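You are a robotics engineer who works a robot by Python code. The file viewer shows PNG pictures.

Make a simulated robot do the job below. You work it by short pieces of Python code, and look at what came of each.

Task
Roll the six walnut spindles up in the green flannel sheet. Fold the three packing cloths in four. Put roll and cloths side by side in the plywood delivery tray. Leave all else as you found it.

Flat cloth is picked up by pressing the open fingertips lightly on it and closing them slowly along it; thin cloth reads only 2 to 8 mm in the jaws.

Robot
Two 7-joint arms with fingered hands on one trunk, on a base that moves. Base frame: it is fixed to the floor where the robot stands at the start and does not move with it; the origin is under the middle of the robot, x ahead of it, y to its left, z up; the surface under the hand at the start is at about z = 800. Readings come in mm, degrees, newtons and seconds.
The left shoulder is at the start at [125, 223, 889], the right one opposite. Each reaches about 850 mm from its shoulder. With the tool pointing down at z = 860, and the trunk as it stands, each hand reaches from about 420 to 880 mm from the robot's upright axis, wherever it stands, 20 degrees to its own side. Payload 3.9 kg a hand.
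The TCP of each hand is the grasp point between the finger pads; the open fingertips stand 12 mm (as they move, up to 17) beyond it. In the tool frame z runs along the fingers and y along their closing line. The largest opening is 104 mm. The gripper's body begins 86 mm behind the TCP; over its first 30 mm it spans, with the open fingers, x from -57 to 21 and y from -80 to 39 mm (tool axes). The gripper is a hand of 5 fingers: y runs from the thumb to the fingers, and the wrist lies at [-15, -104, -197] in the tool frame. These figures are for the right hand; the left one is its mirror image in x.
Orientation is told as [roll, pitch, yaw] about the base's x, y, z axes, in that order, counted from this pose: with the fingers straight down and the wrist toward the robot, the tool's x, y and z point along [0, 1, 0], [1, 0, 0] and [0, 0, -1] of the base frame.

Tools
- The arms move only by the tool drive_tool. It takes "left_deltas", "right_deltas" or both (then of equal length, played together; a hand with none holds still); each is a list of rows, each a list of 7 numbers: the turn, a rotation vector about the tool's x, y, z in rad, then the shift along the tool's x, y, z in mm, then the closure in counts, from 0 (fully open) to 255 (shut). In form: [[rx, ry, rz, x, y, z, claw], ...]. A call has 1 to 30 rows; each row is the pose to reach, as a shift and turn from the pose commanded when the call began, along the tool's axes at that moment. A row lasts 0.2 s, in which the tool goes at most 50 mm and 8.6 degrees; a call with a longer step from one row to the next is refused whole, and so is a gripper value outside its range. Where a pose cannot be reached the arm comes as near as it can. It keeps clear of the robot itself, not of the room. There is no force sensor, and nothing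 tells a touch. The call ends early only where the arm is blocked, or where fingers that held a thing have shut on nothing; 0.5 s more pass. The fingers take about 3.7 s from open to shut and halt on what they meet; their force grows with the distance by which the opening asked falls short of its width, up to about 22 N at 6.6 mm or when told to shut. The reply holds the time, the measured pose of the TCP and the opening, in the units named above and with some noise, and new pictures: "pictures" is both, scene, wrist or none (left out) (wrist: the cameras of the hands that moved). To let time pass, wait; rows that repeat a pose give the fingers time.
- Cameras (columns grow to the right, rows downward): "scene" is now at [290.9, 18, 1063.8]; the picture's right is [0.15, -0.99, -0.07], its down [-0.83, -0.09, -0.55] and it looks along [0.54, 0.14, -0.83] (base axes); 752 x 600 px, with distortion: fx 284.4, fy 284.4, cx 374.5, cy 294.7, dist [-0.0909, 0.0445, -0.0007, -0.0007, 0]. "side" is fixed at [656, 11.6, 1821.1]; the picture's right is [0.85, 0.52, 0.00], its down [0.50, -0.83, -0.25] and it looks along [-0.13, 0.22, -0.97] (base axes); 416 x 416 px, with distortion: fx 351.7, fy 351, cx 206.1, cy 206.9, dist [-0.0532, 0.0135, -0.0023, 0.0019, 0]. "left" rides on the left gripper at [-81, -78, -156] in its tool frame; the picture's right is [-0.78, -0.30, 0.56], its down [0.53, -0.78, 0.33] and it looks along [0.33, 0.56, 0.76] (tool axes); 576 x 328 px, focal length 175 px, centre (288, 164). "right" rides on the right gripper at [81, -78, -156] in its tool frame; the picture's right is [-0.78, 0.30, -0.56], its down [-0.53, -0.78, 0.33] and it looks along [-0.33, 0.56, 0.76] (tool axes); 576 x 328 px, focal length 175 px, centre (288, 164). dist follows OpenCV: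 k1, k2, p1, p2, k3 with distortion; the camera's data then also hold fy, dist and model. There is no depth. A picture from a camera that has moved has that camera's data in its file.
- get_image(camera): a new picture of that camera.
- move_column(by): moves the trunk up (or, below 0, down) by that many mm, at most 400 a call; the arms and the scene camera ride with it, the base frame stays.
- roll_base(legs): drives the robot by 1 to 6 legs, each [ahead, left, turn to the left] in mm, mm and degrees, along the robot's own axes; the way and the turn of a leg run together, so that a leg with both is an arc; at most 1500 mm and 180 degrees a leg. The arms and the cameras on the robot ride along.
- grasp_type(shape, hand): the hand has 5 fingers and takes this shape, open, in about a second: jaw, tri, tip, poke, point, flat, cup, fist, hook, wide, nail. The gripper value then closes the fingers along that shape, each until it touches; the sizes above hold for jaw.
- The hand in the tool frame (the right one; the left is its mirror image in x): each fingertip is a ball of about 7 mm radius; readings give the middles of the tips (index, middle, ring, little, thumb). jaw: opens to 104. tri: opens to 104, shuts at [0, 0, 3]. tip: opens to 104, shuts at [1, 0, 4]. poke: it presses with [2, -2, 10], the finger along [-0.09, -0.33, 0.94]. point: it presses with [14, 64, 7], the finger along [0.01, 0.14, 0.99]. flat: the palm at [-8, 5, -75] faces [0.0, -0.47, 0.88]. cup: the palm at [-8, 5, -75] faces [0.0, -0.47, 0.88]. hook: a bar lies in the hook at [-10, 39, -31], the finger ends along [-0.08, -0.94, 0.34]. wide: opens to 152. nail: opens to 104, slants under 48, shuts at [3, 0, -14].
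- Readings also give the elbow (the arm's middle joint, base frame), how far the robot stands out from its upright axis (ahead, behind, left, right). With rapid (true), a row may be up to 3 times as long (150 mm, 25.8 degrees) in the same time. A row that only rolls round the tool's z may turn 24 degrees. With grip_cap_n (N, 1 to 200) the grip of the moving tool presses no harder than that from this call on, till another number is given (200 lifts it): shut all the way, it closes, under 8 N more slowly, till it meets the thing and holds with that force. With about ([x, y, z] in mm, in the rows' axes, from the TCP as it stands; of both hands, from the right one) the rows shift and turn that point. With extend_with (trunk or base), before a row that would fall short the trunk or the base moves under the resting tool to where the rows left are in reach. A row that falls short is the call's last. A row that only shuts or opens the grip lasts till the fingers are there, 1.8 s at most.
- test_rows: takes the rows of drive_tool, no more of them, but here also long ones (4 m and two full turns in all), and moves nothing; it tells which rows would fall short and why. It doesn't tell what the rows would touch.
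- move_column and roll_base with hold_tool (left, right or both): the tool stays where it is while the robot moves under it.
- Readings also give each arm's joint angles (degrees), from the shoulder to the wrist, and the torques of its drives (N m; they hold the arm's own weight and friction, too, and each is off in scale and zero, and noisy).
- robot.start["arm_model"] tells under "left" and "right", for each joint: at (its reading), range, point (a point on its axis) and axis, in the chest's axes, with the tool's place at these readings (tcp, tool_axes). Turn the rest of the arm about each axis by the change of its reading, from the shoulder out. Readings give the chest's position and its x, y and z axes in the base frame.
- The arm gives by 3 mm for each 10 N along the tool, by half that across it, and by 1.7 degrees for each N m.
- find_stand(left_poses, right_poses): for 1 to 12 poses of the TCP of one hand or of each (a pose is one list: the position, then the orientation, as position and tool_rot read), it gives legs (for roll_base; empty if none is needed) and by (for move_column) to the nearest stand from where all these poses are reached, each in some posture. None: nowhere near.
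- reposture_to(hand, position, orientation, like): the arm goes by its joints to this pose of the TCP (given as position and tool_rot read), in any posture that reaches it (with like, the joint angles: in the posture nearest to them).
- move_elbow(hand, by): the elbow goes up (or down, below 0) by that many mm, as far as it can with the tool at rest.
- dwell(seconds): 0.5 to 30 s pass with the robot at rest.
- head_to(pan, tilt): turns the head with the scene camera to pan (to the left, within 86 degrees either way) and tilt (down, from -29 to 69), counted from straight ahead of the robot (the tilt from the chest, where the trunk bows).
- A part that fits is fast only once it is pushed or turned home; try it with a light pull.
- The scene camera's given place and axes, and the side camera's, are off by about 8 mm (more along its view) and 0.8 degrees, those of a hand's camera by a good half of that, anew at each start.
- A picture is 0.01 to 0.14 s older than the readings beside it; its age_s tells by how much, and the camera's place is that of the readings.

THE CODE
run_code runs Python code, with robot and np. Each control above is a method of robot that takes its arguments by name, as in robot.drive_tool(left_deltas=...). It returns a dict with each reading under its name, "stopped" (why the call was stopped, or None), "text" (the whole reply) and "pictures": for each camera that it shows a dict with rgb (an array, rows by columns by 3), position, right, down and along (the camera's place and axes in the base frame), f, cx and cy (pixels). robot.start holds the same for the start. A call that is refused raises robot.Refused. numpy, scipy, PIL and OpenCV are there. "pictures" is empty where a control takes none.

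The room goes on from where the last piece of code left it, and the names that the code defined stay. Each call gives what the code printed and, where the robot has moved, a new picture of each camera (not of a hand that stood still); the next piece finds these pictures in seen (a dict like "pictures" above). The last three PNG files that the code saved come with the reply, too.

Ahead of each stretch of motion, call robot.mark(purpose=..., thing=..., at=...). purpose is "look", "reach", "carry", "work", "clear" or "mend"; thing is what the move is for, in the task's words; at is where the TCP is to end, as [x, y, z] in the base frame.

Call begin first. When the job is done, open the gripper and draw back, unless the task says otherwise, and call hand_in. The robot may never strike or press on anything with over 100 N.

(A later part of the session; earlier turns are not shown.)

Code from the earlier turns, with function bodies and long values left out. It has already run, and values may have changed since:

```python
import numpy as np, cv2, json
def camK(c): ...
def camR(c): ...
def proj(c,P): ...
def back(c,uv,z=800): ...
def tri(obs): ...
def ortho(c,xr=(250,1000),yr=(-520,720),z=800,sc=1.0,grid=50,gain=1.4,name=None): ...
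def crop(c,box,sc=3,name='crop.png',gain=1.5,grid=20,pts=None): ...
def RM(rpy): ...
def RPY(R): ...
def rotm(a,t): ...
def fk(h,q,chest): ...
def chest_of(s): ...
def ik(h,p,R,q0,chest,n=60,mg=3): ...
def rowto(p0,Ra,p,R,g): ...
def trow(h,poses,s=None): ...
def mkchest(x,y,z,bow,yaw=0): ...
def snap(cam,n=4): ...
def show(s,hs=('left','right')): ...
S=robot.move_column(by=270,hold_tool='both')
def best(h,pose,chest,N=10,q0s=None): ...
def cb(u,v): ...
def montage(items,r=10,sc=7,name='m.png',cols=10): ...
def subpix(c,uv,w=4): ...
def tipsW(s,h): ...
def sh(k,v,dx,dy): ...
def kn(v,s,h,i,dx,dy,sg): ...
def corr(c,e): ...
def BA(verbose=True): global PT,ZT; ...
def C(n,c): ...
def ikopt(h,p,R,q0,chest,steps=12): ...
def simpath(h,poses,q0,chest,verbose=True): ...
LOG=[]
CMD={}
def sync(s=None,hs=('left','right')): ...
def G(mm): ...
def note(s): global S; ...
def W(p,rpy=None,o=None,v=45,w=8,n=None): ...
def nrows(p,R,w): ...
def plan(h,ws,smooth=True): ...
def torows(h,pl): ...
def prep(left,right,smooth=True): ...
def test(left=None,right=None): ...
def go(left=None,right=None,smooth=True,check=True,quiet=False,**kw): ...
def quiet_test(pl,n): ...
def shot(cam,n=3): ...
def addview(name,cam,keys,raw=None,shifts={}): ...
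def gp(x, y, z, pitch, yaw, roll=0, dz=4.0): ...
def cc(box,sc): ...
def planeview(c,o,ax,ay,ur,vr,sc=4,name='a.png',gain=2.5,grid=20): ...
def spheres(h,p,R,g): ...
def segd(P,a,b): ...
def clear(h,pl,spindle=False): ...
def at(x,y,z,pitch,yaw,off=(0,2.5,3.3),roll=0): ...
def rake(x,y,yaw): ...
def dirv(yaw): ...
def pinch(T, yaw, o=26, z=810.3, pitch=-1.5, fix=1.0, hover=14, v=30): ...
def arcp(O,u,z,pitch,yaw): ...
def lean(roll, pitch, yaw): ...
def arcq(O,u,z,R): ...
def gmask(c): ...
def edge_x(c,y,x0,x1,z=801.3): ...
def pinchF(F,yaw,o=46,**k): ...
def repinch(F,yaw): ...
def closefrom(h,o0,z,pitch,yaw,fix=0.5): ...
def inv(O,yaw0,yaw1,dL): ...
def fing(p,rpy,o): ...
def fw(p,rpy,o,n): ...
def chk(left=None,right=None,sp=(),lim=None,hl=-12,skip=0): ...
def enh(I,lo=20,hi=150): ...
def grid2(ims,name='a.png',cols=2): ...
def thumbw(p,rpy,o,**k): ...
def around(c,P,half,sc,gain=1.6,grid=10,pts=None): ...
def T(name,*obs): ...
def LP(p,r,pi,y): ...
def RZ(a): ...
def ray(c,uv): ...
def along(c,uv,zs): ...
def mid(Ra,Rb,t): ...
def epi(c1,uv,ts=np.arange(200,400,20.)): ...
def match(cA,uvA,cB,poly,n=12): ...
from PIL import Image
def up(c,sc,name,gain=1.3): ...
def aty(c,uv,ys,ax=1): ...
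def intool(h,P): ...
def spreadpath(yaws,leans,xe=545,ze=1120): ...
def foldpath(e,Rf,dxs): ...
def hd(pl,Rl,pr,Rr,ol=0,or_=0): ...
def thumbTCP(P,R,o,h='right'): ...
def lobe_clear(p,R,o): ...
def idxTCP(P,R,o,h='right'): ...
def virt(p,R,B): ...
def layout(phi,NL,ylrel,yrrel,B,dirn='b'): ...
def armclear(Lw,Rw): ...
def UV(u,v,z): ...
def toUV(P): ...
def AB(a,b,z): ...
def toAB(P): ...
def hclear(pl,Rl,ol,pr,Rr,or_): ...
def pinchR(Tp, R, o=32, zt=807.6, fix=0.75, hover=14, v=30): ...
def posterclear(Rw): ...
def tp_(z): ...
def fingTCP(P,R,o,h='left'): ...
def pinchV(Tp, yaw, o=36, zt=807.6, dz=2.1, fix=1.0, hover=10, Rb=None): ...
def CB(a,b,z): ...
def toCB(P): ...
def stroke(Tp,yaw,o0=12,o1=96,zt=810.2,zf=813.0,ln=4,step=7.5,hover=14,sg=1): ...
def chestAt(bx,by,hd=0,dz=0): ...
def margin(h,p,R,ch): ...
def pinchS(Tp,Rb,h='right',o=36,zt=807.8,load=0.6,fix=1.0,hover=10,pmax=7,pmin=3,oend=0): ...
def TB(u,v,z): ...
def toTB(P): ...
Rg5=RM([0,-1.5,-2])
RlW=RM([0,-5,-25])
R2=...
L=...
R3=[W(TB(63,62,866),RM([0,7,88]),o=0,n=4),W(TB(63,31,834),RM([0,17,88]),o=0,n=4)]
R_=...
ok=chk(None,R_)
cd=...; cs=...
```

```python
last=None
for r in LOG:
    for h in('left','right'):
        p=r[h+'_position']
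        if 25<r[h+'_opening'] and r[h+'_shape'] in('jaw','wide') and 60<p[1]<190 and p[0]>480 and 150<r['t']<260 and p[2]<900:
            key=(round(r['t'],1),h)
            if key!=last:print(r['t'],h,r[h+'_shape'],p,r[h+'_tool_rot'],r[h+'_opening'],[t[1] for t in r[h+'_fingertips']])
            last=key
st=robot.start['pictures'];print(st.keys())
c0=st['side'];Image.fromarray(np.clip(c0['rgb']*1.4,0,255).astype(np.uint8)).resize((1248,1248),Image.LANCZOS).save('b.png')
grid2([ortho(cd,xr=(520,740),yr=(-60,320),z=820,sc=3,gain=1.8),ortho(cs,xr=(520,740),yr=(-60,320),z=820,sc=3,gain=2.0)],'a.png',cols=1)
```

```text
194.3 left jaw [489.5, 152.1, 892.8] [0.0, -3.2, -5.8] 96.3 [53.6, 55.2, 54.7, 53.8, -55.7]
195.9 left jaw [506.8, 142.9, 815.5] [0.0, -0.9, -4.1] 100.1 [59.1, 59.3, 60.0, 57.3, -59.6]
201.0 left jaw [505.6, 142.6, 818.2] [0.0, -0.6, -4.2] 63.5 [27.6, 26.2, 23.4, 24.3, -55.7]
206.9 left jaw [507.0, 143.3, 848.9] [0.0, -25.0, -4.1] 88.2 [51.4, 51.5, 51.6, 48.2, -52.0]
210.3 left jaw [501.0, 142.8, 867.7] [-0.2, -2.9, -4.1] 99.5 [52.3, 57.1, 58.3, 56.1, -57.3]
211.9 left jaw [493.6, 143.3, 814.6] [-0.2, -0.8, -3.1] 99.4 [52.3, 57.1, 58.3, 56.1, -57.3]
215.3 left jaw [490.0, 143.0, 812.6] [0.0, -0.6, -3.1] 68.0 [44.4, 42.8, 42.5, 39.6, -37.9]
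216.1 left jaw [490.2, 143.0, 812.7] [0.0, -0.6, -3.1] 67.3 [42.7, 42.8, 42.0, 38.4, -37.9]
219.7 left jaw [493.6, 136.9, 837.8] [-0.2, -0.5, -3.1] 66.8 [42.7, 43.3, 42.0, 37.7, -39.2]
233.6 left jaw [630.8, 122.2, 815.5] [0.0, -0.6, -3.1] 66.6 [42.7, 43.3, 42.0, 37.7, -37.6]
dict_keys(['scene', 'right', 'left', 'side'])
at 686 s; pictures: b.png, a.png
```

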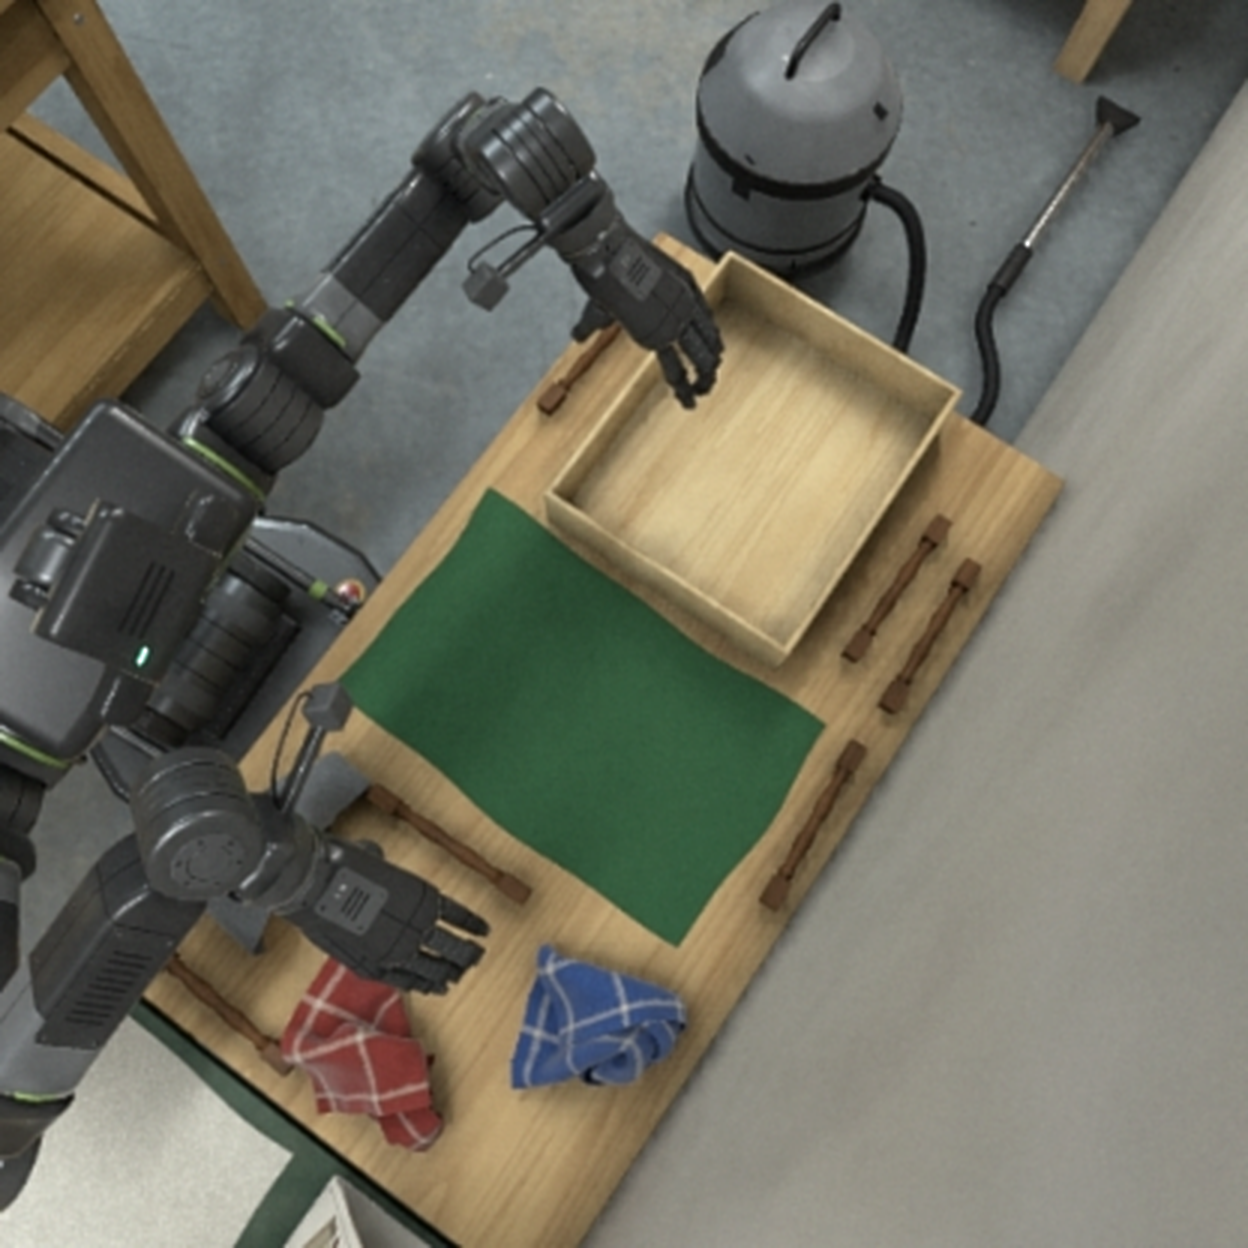

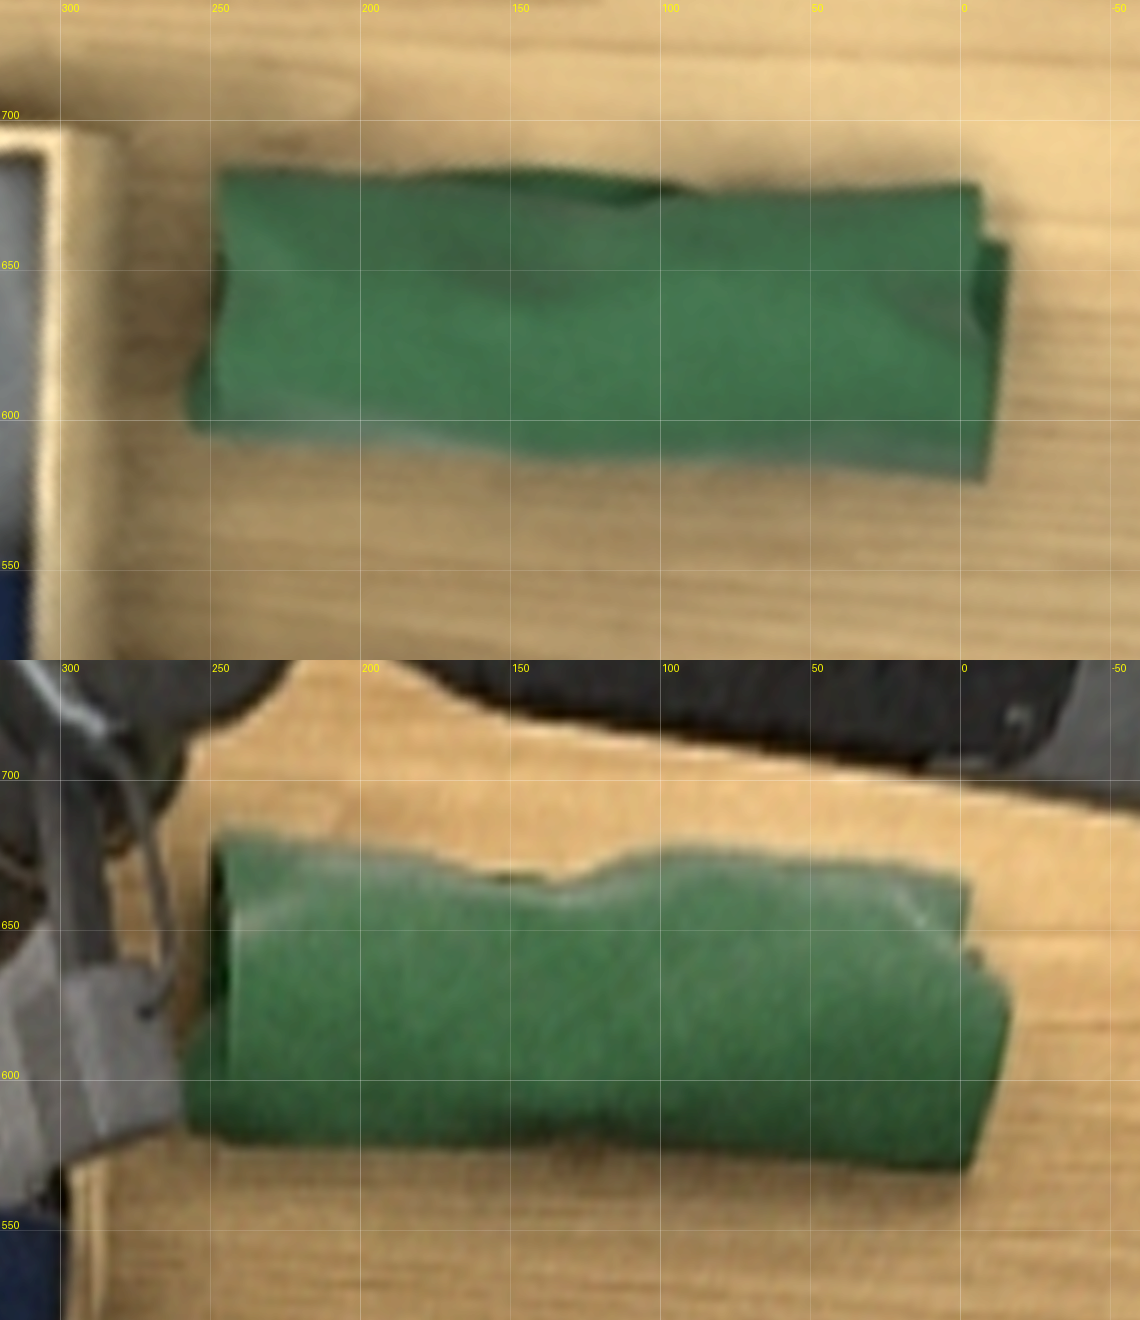

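```python
Rroll=RM([0,-0.5,-3])
R_=[W(TB(70,60,950),RM([0,-3,84]),o=34,n=3),W([470,160,985],RM([0,-6,68]),o=38,n=5),W([440,-110,960],RM([0,-12,40]),o=40,n=8),W(None,RM([0,-12,40]),o=40,n=7)]
L=[W(None,RlW,o=100,n=3),W([570,520,990],RM([0,-5,-20]),o=103.7,n=4),W([615,250,960],RM([0,-3,-8]),o=103.7,n=8),W([629,130,890],Rroll,o=103.7,n=5),W([629,122,862],Rroll,o=103.7,n=3)]
ok=chk(L,R_);print(armclear(L,R_))
print(chk(L+[W([629,122,812.7],Rroll,o=103.7,n=5)],R_+[W(None,RM([0,-12,40]),o=40,n=5)]))
robot.mark(purpose='reach',thing='the roll',at=[629,122,812.7])
if ok:
    s=go(L,R_)
    cl_=shot('left');cr_=shot('right');cs=shot('scene');cd=shot('side')
    tp=tipsW(S,'left');print(tp.round(1));pts=[[p[0],p[1],801] for p in tp[[0,1,2,4]]]
    grid2([around(cl_,[629,122,810],100,3.6,2.4,20,pts=pts),around(cr_,[629,122,810],80,4.5,2.4,20,pts=pts)],'a.png')
```

```text
left {'tray': (73.6, 15), 'wall': (117.3, 23), 'table': (50.8, 23)}
right {'tray': (35.5, 1), 'wall': (271.8, 1), 'table': (80.4, 1)}
hands 103 
23 rows: every row is in reach
([305, 308, 316, 312, 312, 313, 314, 315, 312, 310, 308, 307, 306, 305, 304, 309, 281, 253, 225, 198, 192, 187, 182], {'left': [74, -12, -88, 48, 39, -65, 68], 'right': [49, 94, -63, 113, 117, -32, -40]})
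left {'tray': (73.6, 15), 'wall': (117.3, 23), 'table': (1.5, 28)}
right {'tray': (35.5, 1), 'wall': (271.8, 1), 'table': (80.4, 1)}
hands 99 
28 rows: every row is in reach
True
left t 691.4 [629.5, 121.7, 862.2] err [ 0.5 -0.3  0.2] [0.2, -0.6, -3.1] open 102.8 q [79, -11, -98, 50, 47, -62, 72] tq [19.72, -1.41, 5.35, -0.25, -0.77, 0.27, 0.09]
right t 691.4 [439.6, -110.6, 959.8] err [-0.4 -0.6 -0.2] [0.1, -12.1, 40.0] open 39.1 q [84, 94, -95, 114, 113, -34, -37] tq [8.75, 0.73, 6.48, 0.41, 0.27, 0.99, -0.14]
[[685.9 112.3 859.8]
 [687.9 129.2 858.7]
 [689.8 146.4 863.2]
 [687.9 160.9 882.2]
 [570.4 124.5 858.9]]
at 691 s; pictures: scene, right, left, side, a.png
```

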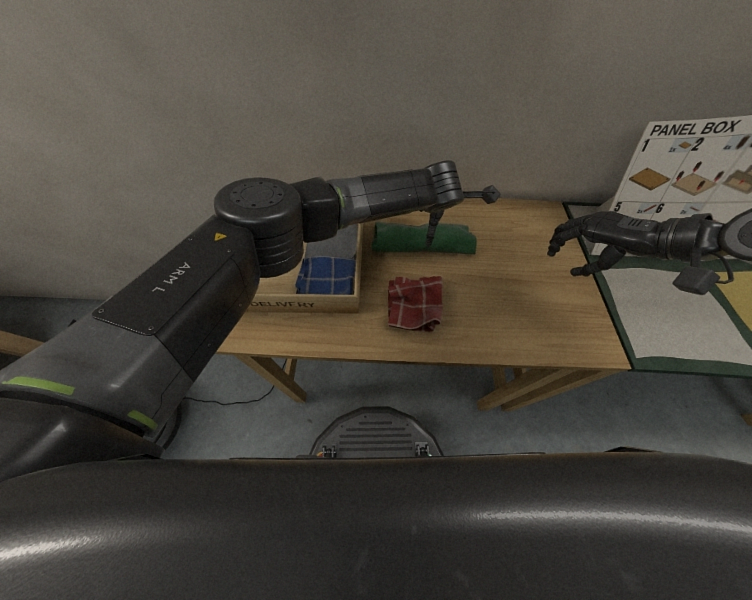

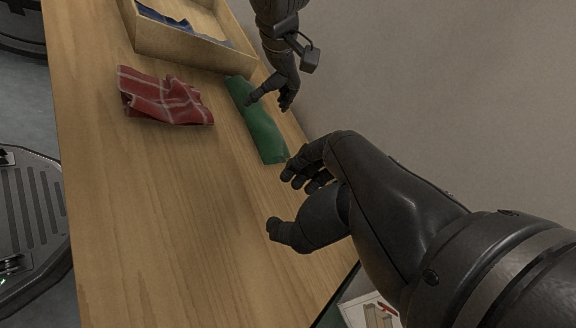

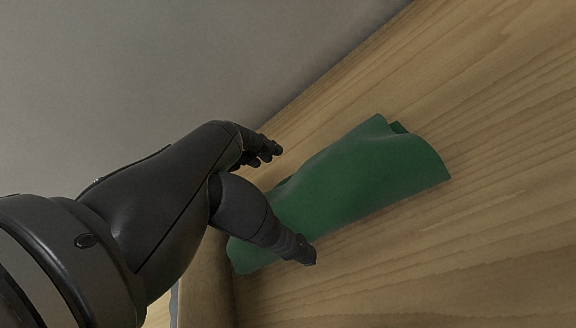

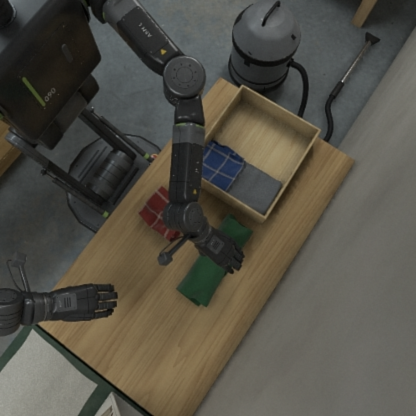

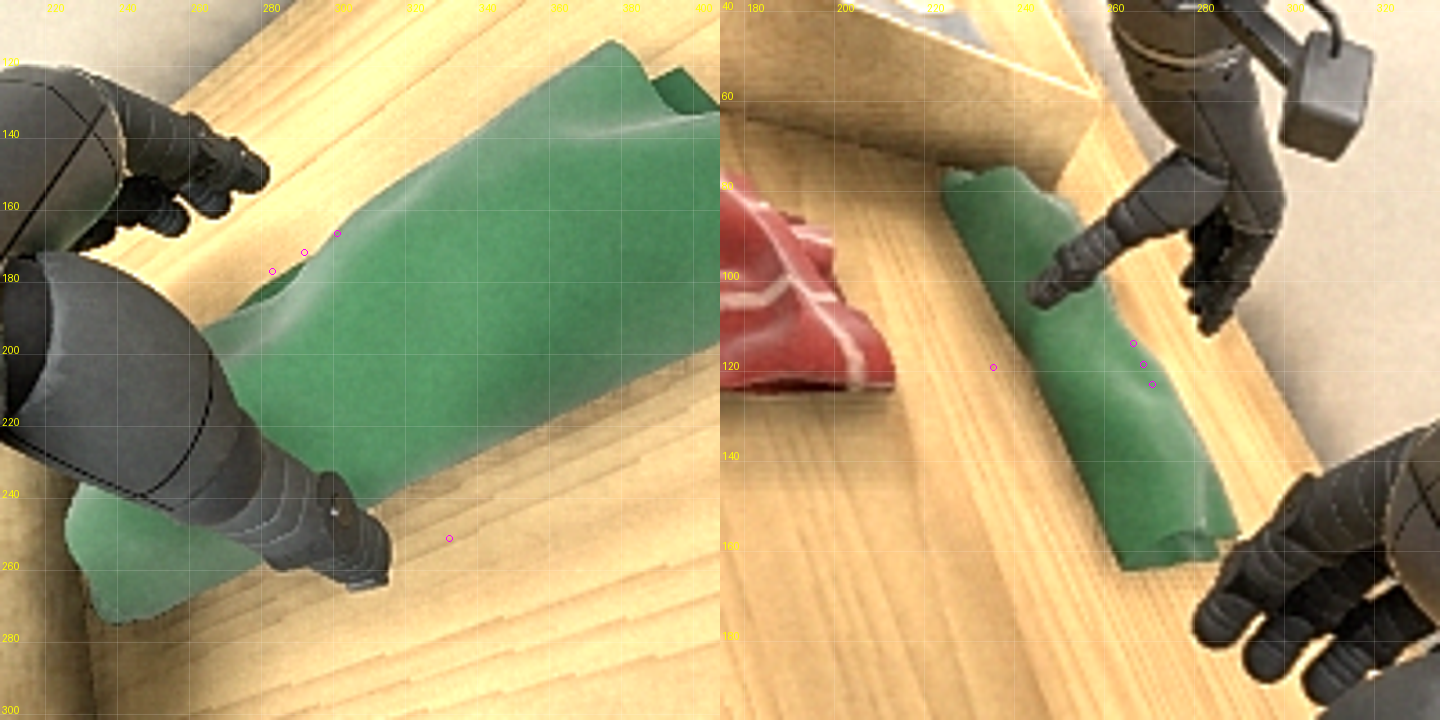

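```python
s=go([W([632,122,826],Rroll,o=103.7,n=3),W([632,122,812.4],Rroll,o=103.7,n=4)],None)
print(tipsW(S,'left').round(1))
s=go([W([632,122,812.4],Rroll,o=o_,n=1) for o_ in np.linspace(98,52,10)]+[W([632,122,812.4],Rroll,o=0,n=3)],None,smooth=False,grip_cap_n=16)
print(S['left_fingertips']);print(tipsW(S,'left').round(1))
cl_=shot('left');cr_=shot('right');cd=shot('side')
grid2([around(cl_,[629,122,810],120,3,2.4,20),around(cr_,[629,122,810],60,6,2.4,20),ortho(cd,xr=(520,740),yr=(-60,320),z=820,sc=1.9,gain=1.8)],'a.png')
```

```text
left t 693.2 [632.3, 121.6, 813.1] err [ 0.3 -0.4  0.7] [0.2, -0.6, -3.1] open 102.8 q [72, -14, -96, 41, 42, -57, 70] tq [18.38, -3.23, 4.17, 0.17, -0.73, 0.43, 0.04]
[[688.7 112.2 810.7]
 [690.7 129.1 809.6]
 [692.6 146.3 814.1]
 [690.7 160.8 833.1]
 [573.2 124.4 809.8]]
left t 697.2 [632.4, 121.4, 812.8] err [ 0.4 -0.6  0.4] [0.2, -0.7, -3.1] open 62.3 q [72, -14, -96, 42, 42, -57, 70] tq [19.4, -2.65, 4.52, 0.44, -0.72, 0.42, 0.07]
[[-6.2, 41.7, 3.9], [11.1, 41.1, 3.9], [27.9, 39.6, 0.2], [42.7, 35.5, -11.5], [-2.0, -34.0, 3.4]]
[[673.7 113.  809.4]
 [674.1 130.3 809.4]
 [673.4 147.1 813.2]
 [670.  162.1 824.9]
 [598.4 121.3 809. ]]
at 697 s; pictures: scene, left, side, a.png
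```

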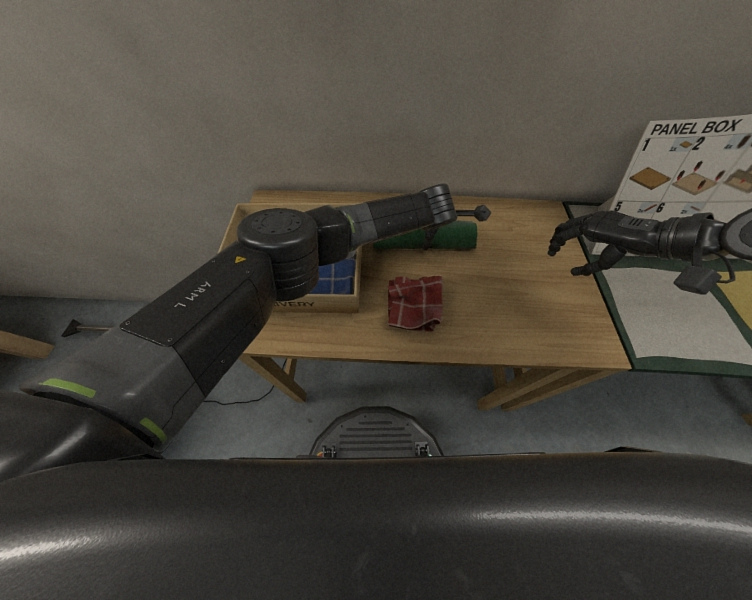

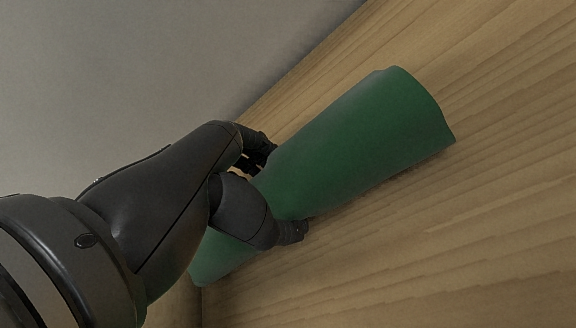

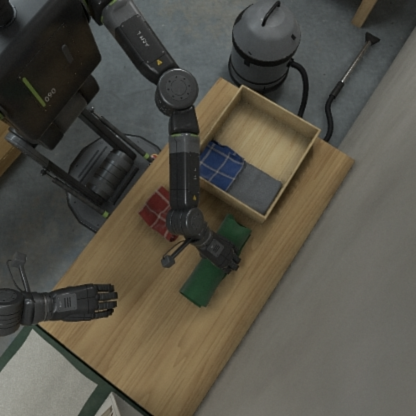

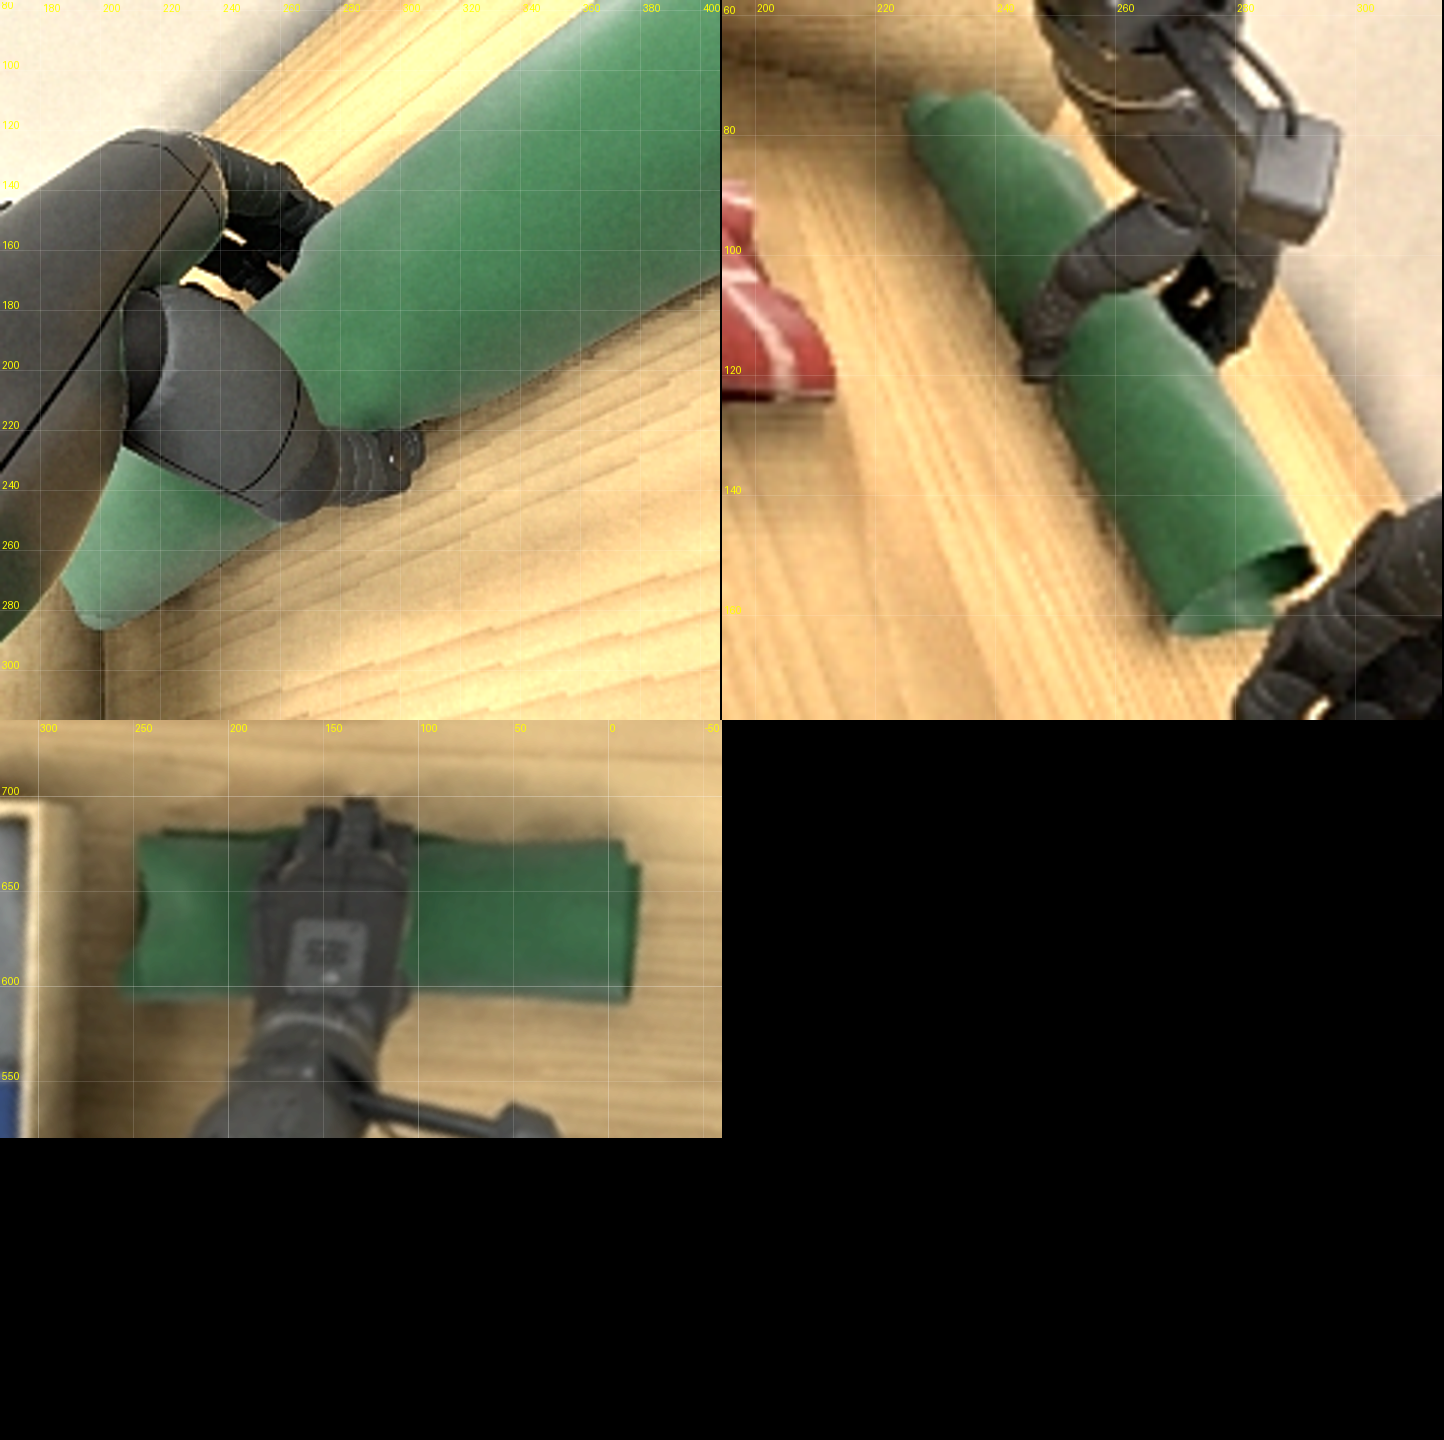

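```python
robot.mark(purpose='carry',thing='the roll into the delivery tray',at=TB(132,268,823).tolist())
s=go([W([632,122,822],Rroll,o=0,n=4),W([631,122,850],Rroll,o=0,n=5)],None)
print(S['left_fingertips'])
cl_=shot('left');cr_=shot('right');cd=shot('side');cs=shot('scene')
grid2([crop(cl_,(160,40,480,320),2.25,None,2.4,20),around(cr_,[629,122,830],60,6,2.4,20),ortho(cd,xr=(520,740),yr=(-60,320),z=850,sc=1.9,gain=1.8),crop(cs,(365,195,495,275),5.5,None,2.2,20)],'a.png')
```

```text
left t 699.5 [631.0, 121.0, 850.5] err [ 0.  -1.   0.5] [0.2, -0.7, -3.2] open 62.3 q [75, -12, -94, 48, 42, -62, 70] tq [20.17, -1.86, 5.34, 0.63, -0.75, 0.31, 0.07]
[[-6.2, 41.7, 3.9], [11.1, 41.1, 3.9], [27.9, 39.6, 0.2], [42.7, 35.5, -11.5], [-2.0, -34.0, 3.4]]
at 700 s; pictures: scene, left, side, a.png
```

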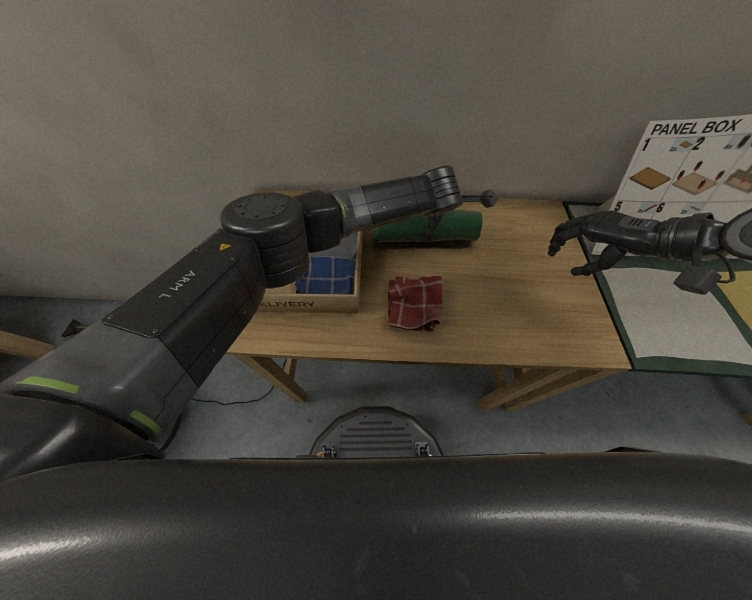

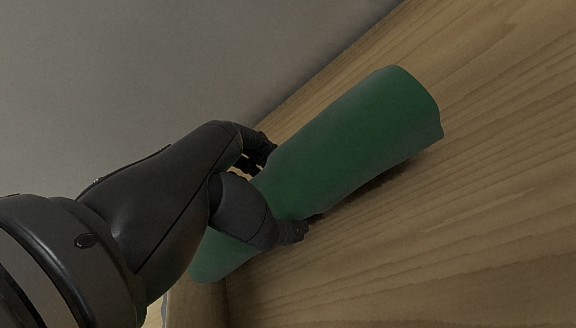

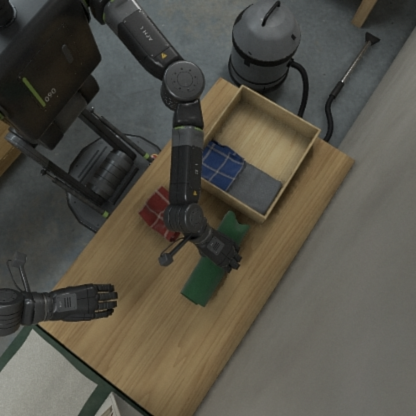

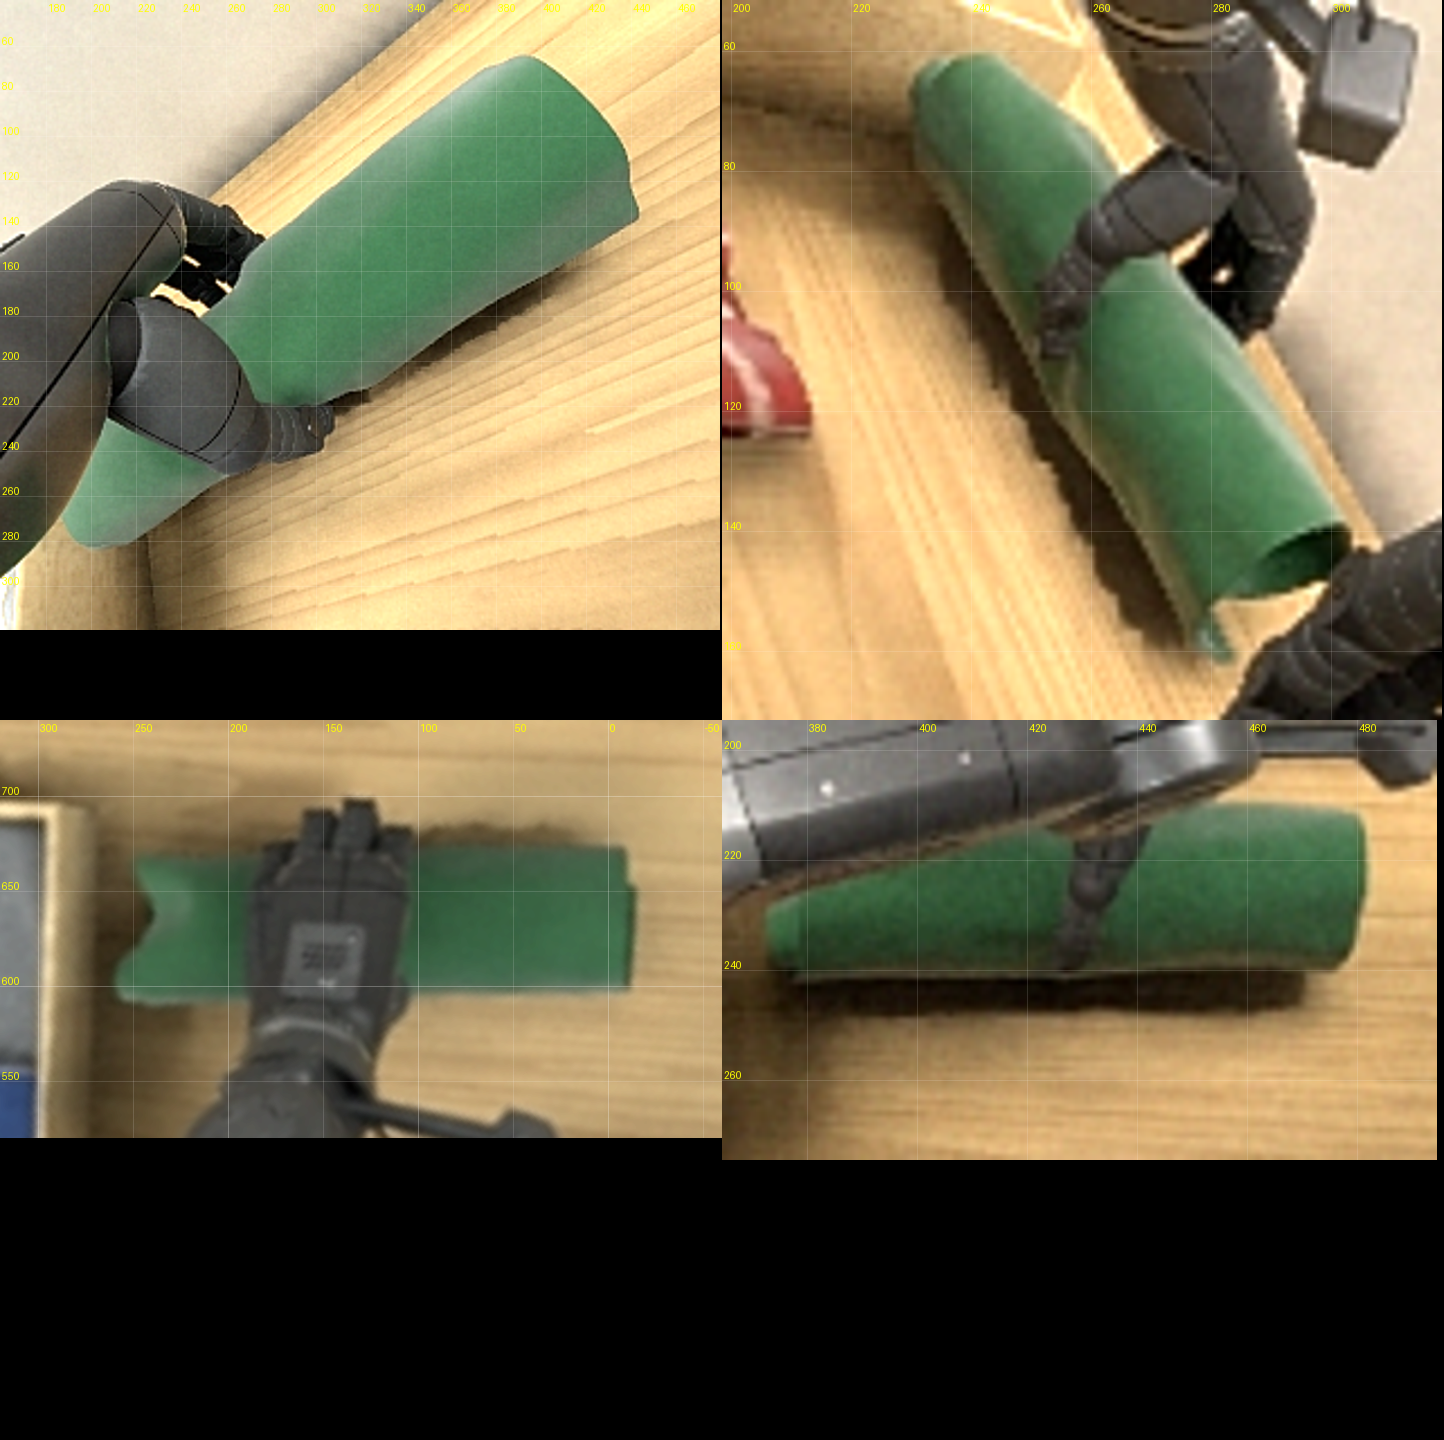

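```python
RrollT=RM([0,-0.5,-91.7])
L=[W([622,124,925],Rroll,o=0,n=6),W([606,150,988],RM([0,-0.5,-14]),o=0,n=6),W([584,275,995],RM([0,-0.5,-50]),o=0,n=9),W(TB(138,130,990),RM([0,-0.5,-86]),o=0,n=10)]
L2=[W(TB(135,160,945),RM([0,-0.5,-88]),o=0,n=5),W(TB(133,182,905),RrollT,o=0,n=5),W(TB(133,228,858),RrollT,o=0,n=7),W(TB(133,262,826),RrollT,o=0,n=6)]
ok=chk(L+L2,None);print(armclear(L+L2,None) if False else '')
if ok:
    s=go(L,None)
    print(S['left_fingertips'])
    cl_=shot('left');cr_=shot('right');cd=shot('side');cs=shot('scene')
    grid2([crop(cl_,(160,0,500,328),2.1,None,2.2,20),around(cr_,TB(133,150,940),50,7,2.2,20),crop(cd,(175,75,330,230),4.6,None,1.6,10),crop(cs,(200,140,400,330),3.6,None,2.2,20)],'a.png')
```

```text
left {'tray': (13.6, 54), 'wall': (149.7, 1), 'table': (14.4, 54)}
hands 104 
54 rows: every row is in reach

left t 707.0 [564.5, 423.8, 991.5] err [-0.3 -0.   1.5] [0.0, -0.4, -85.9] open 59.2 q [80, 42, -73, 79, 109, -74, -54] tq [18.95, 0.65, 7.38, 0.32, 0.6, 0.52, 0.02]
[[-6.5, 40.1, 4.1], [10.9, 39.4, 4.3], [27.9, 40.3, -0.1], [42.2, 33.8, -11.5], [-2.3, -33.3, 2.5]]
at 708 s; pictures: scene, left, side, a.png
```

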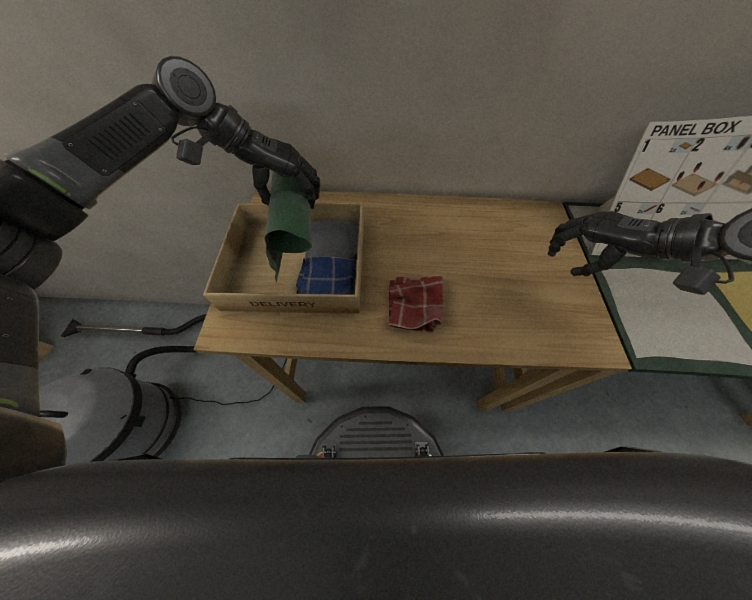

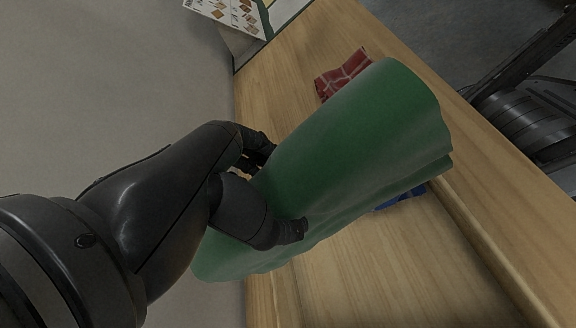

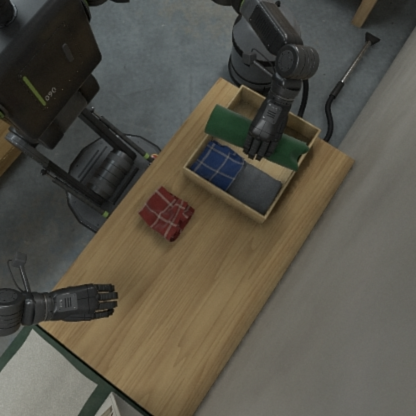

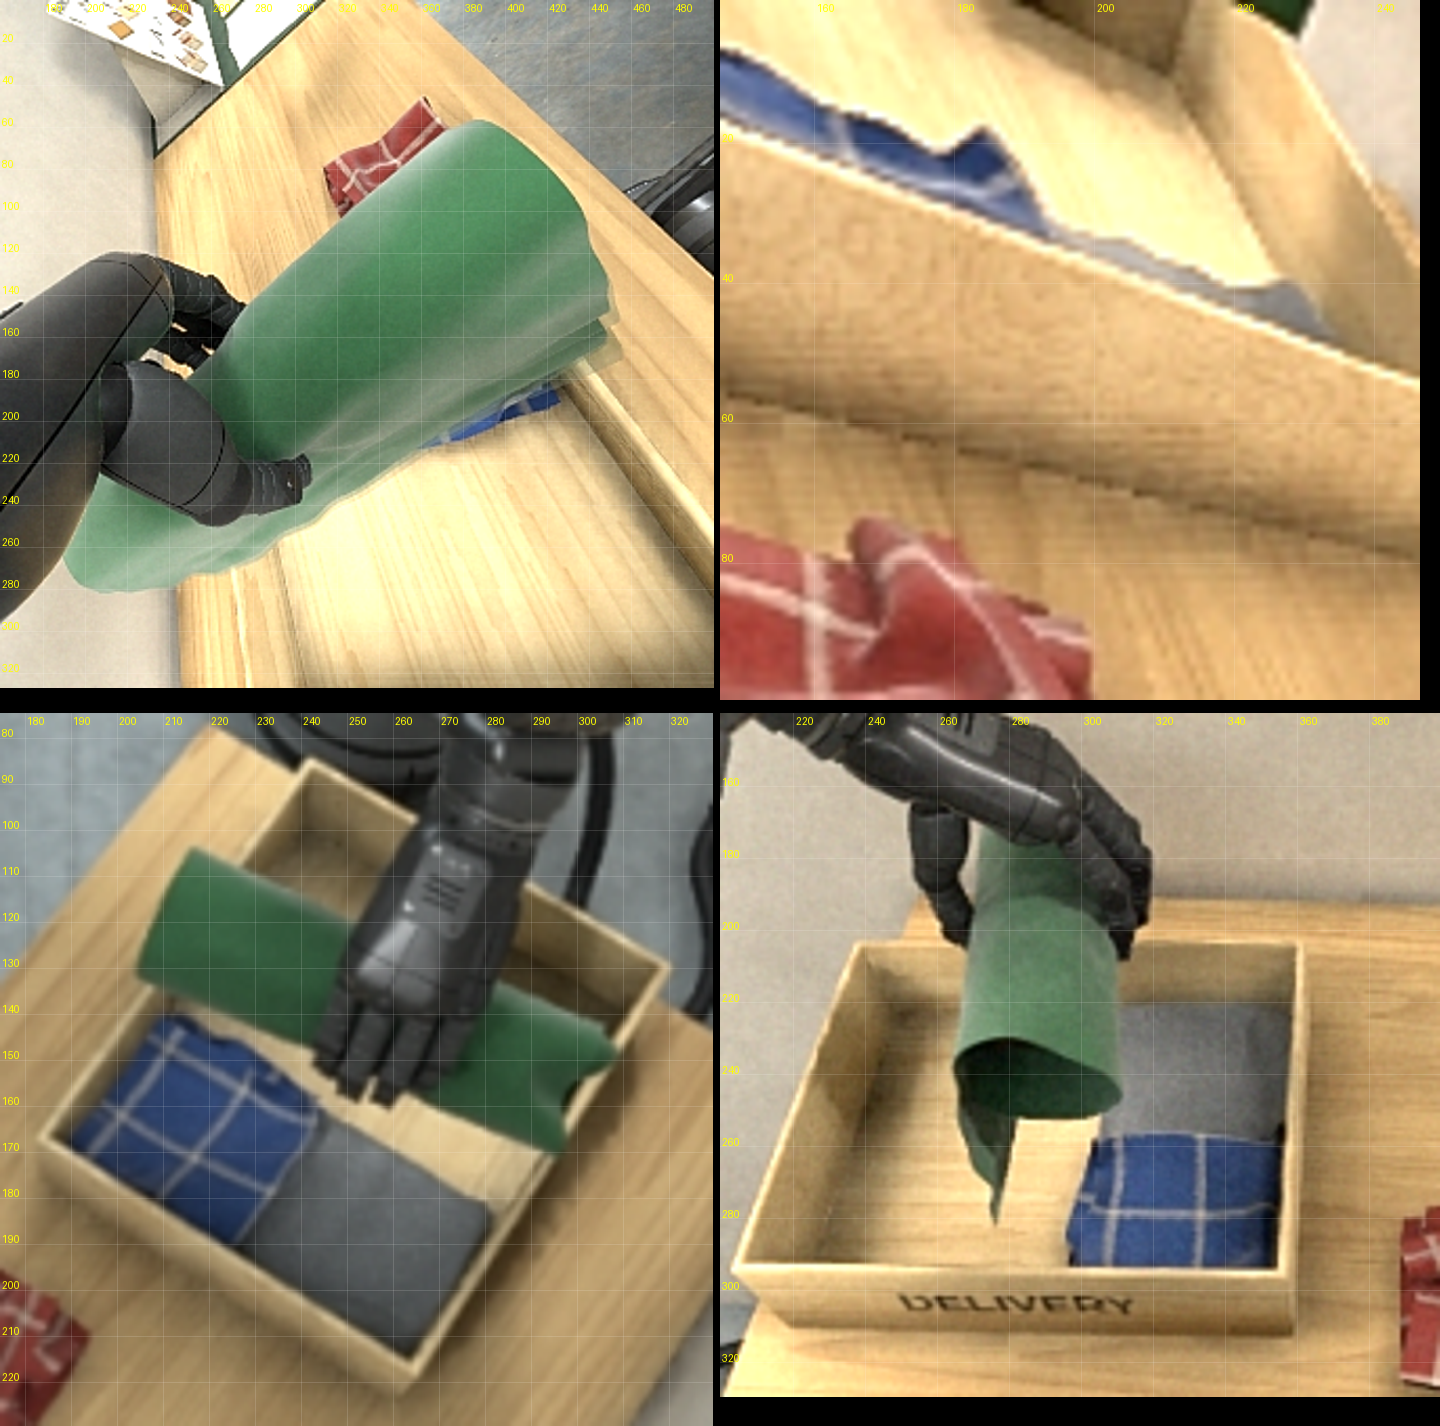

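```python
cl_=shot('left',6);cd=shot('side',8);cs=shot('scene',6)
p=T('tail corner',(cs,(276,282)),(cl_,(455,170)));print(toTB(p),intool('left',p).round())
p=T('near end top',(cs,(287,230.5)),(cl_,(412,68)),(cd,(209,117)));print(toTB(p),intool('left',p).round())
for z_ in (985,1000,1015):print(z_,toTB(back(cd,np.array([[216,104],[204,131],[309,148],[297,170],[298,157]]),z_))[:,:2].tolist())
print(toTB(CMD['left'][0]))
```

```text
tail corner [421.6 447.6 923.4] [2.6, 2.6]
[[ -5.8 149.5 923.4]] [-141.  -34.   68.]
near end top [ 439.9  399.1 1034.2] [8.7, 11.1, 6.2]
[[  13.9  101.6 1034.2]] [-126.   16.  -43.]
985 [[-3.2, 161.1], [13.5, 76.7], [268.3, 186.5], [271.8, 115.8], [256.5, 148.5]]
1000 [[1.2, 153.3], [17.6, 70.3], [267.8, 178.2], [271.3, 108.8], [256.2, 140.9]]
1015 [[5.5, 145.4], [21.6, 64.0], [267.4, 169.9], [270.7, 101.7], [256.0, 133.3]]
[[138. 130. 990.]]
at 708 s; pictures: none, as the robot has not moved
```

```python
RrollE=RM([0,1.5,-91.7])
L2=[W(TB(145,142,955),RM([0,-0.5,-89]),o=0,n=4),W(TB(143,158,915),RrollT,o=0,n=4),W(TB(134,175,888),RrollT,o=0,n=4),W(TB(133,212,862),RrollT,o=0,n=5)]
L3=[W(TB(133,243,838),RrollE,o=0,n=5),W(TB(133,260,823.5),RrollE,o=0,n=5)]
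ok=chk(L2+L3,None,lim=dict(tray=-30))
pl,n=prep(L2+L3,None);print(clear('left',[(p,R,G(60)) for p,R,g in pl['left']]))
if ok:
    s=go(L2,None)
    cl_=shot('left');cd=shot('side');cs=shot('scene')
    grid2([crop(cl_,(160,0,500,328),2.1,None,2.2,20),ortho(cd,xr=(390,720),yr=(270,640),z=874,sc=2,gain=1.6),crop(cs,(200,170,380,320),4,None,2.2,20)],'a.png')
```

```text
left {'tray': (17.2, 27), 'wall': (200.7, 8), 'table': (11.6, 27)}
hands 470 
27 rows: every row is in reach
{'tray': (2.2, 27), 'wall': (200.7, 8), 'table': (10.8, 27)}
left t 712.9 [562.4, 505.1, 863.0] err [ 0.2 -0.9  1. ] [-0.1, -0.5, -91.7] open 59.2 q [67, 44, -72, 65, 111, -74, -80] tq [17.5, 3.5, 6.81, 1.29, 0.72, 0.31, 0.1]
at 713 s; pictures: scene, left, side, a.png
```

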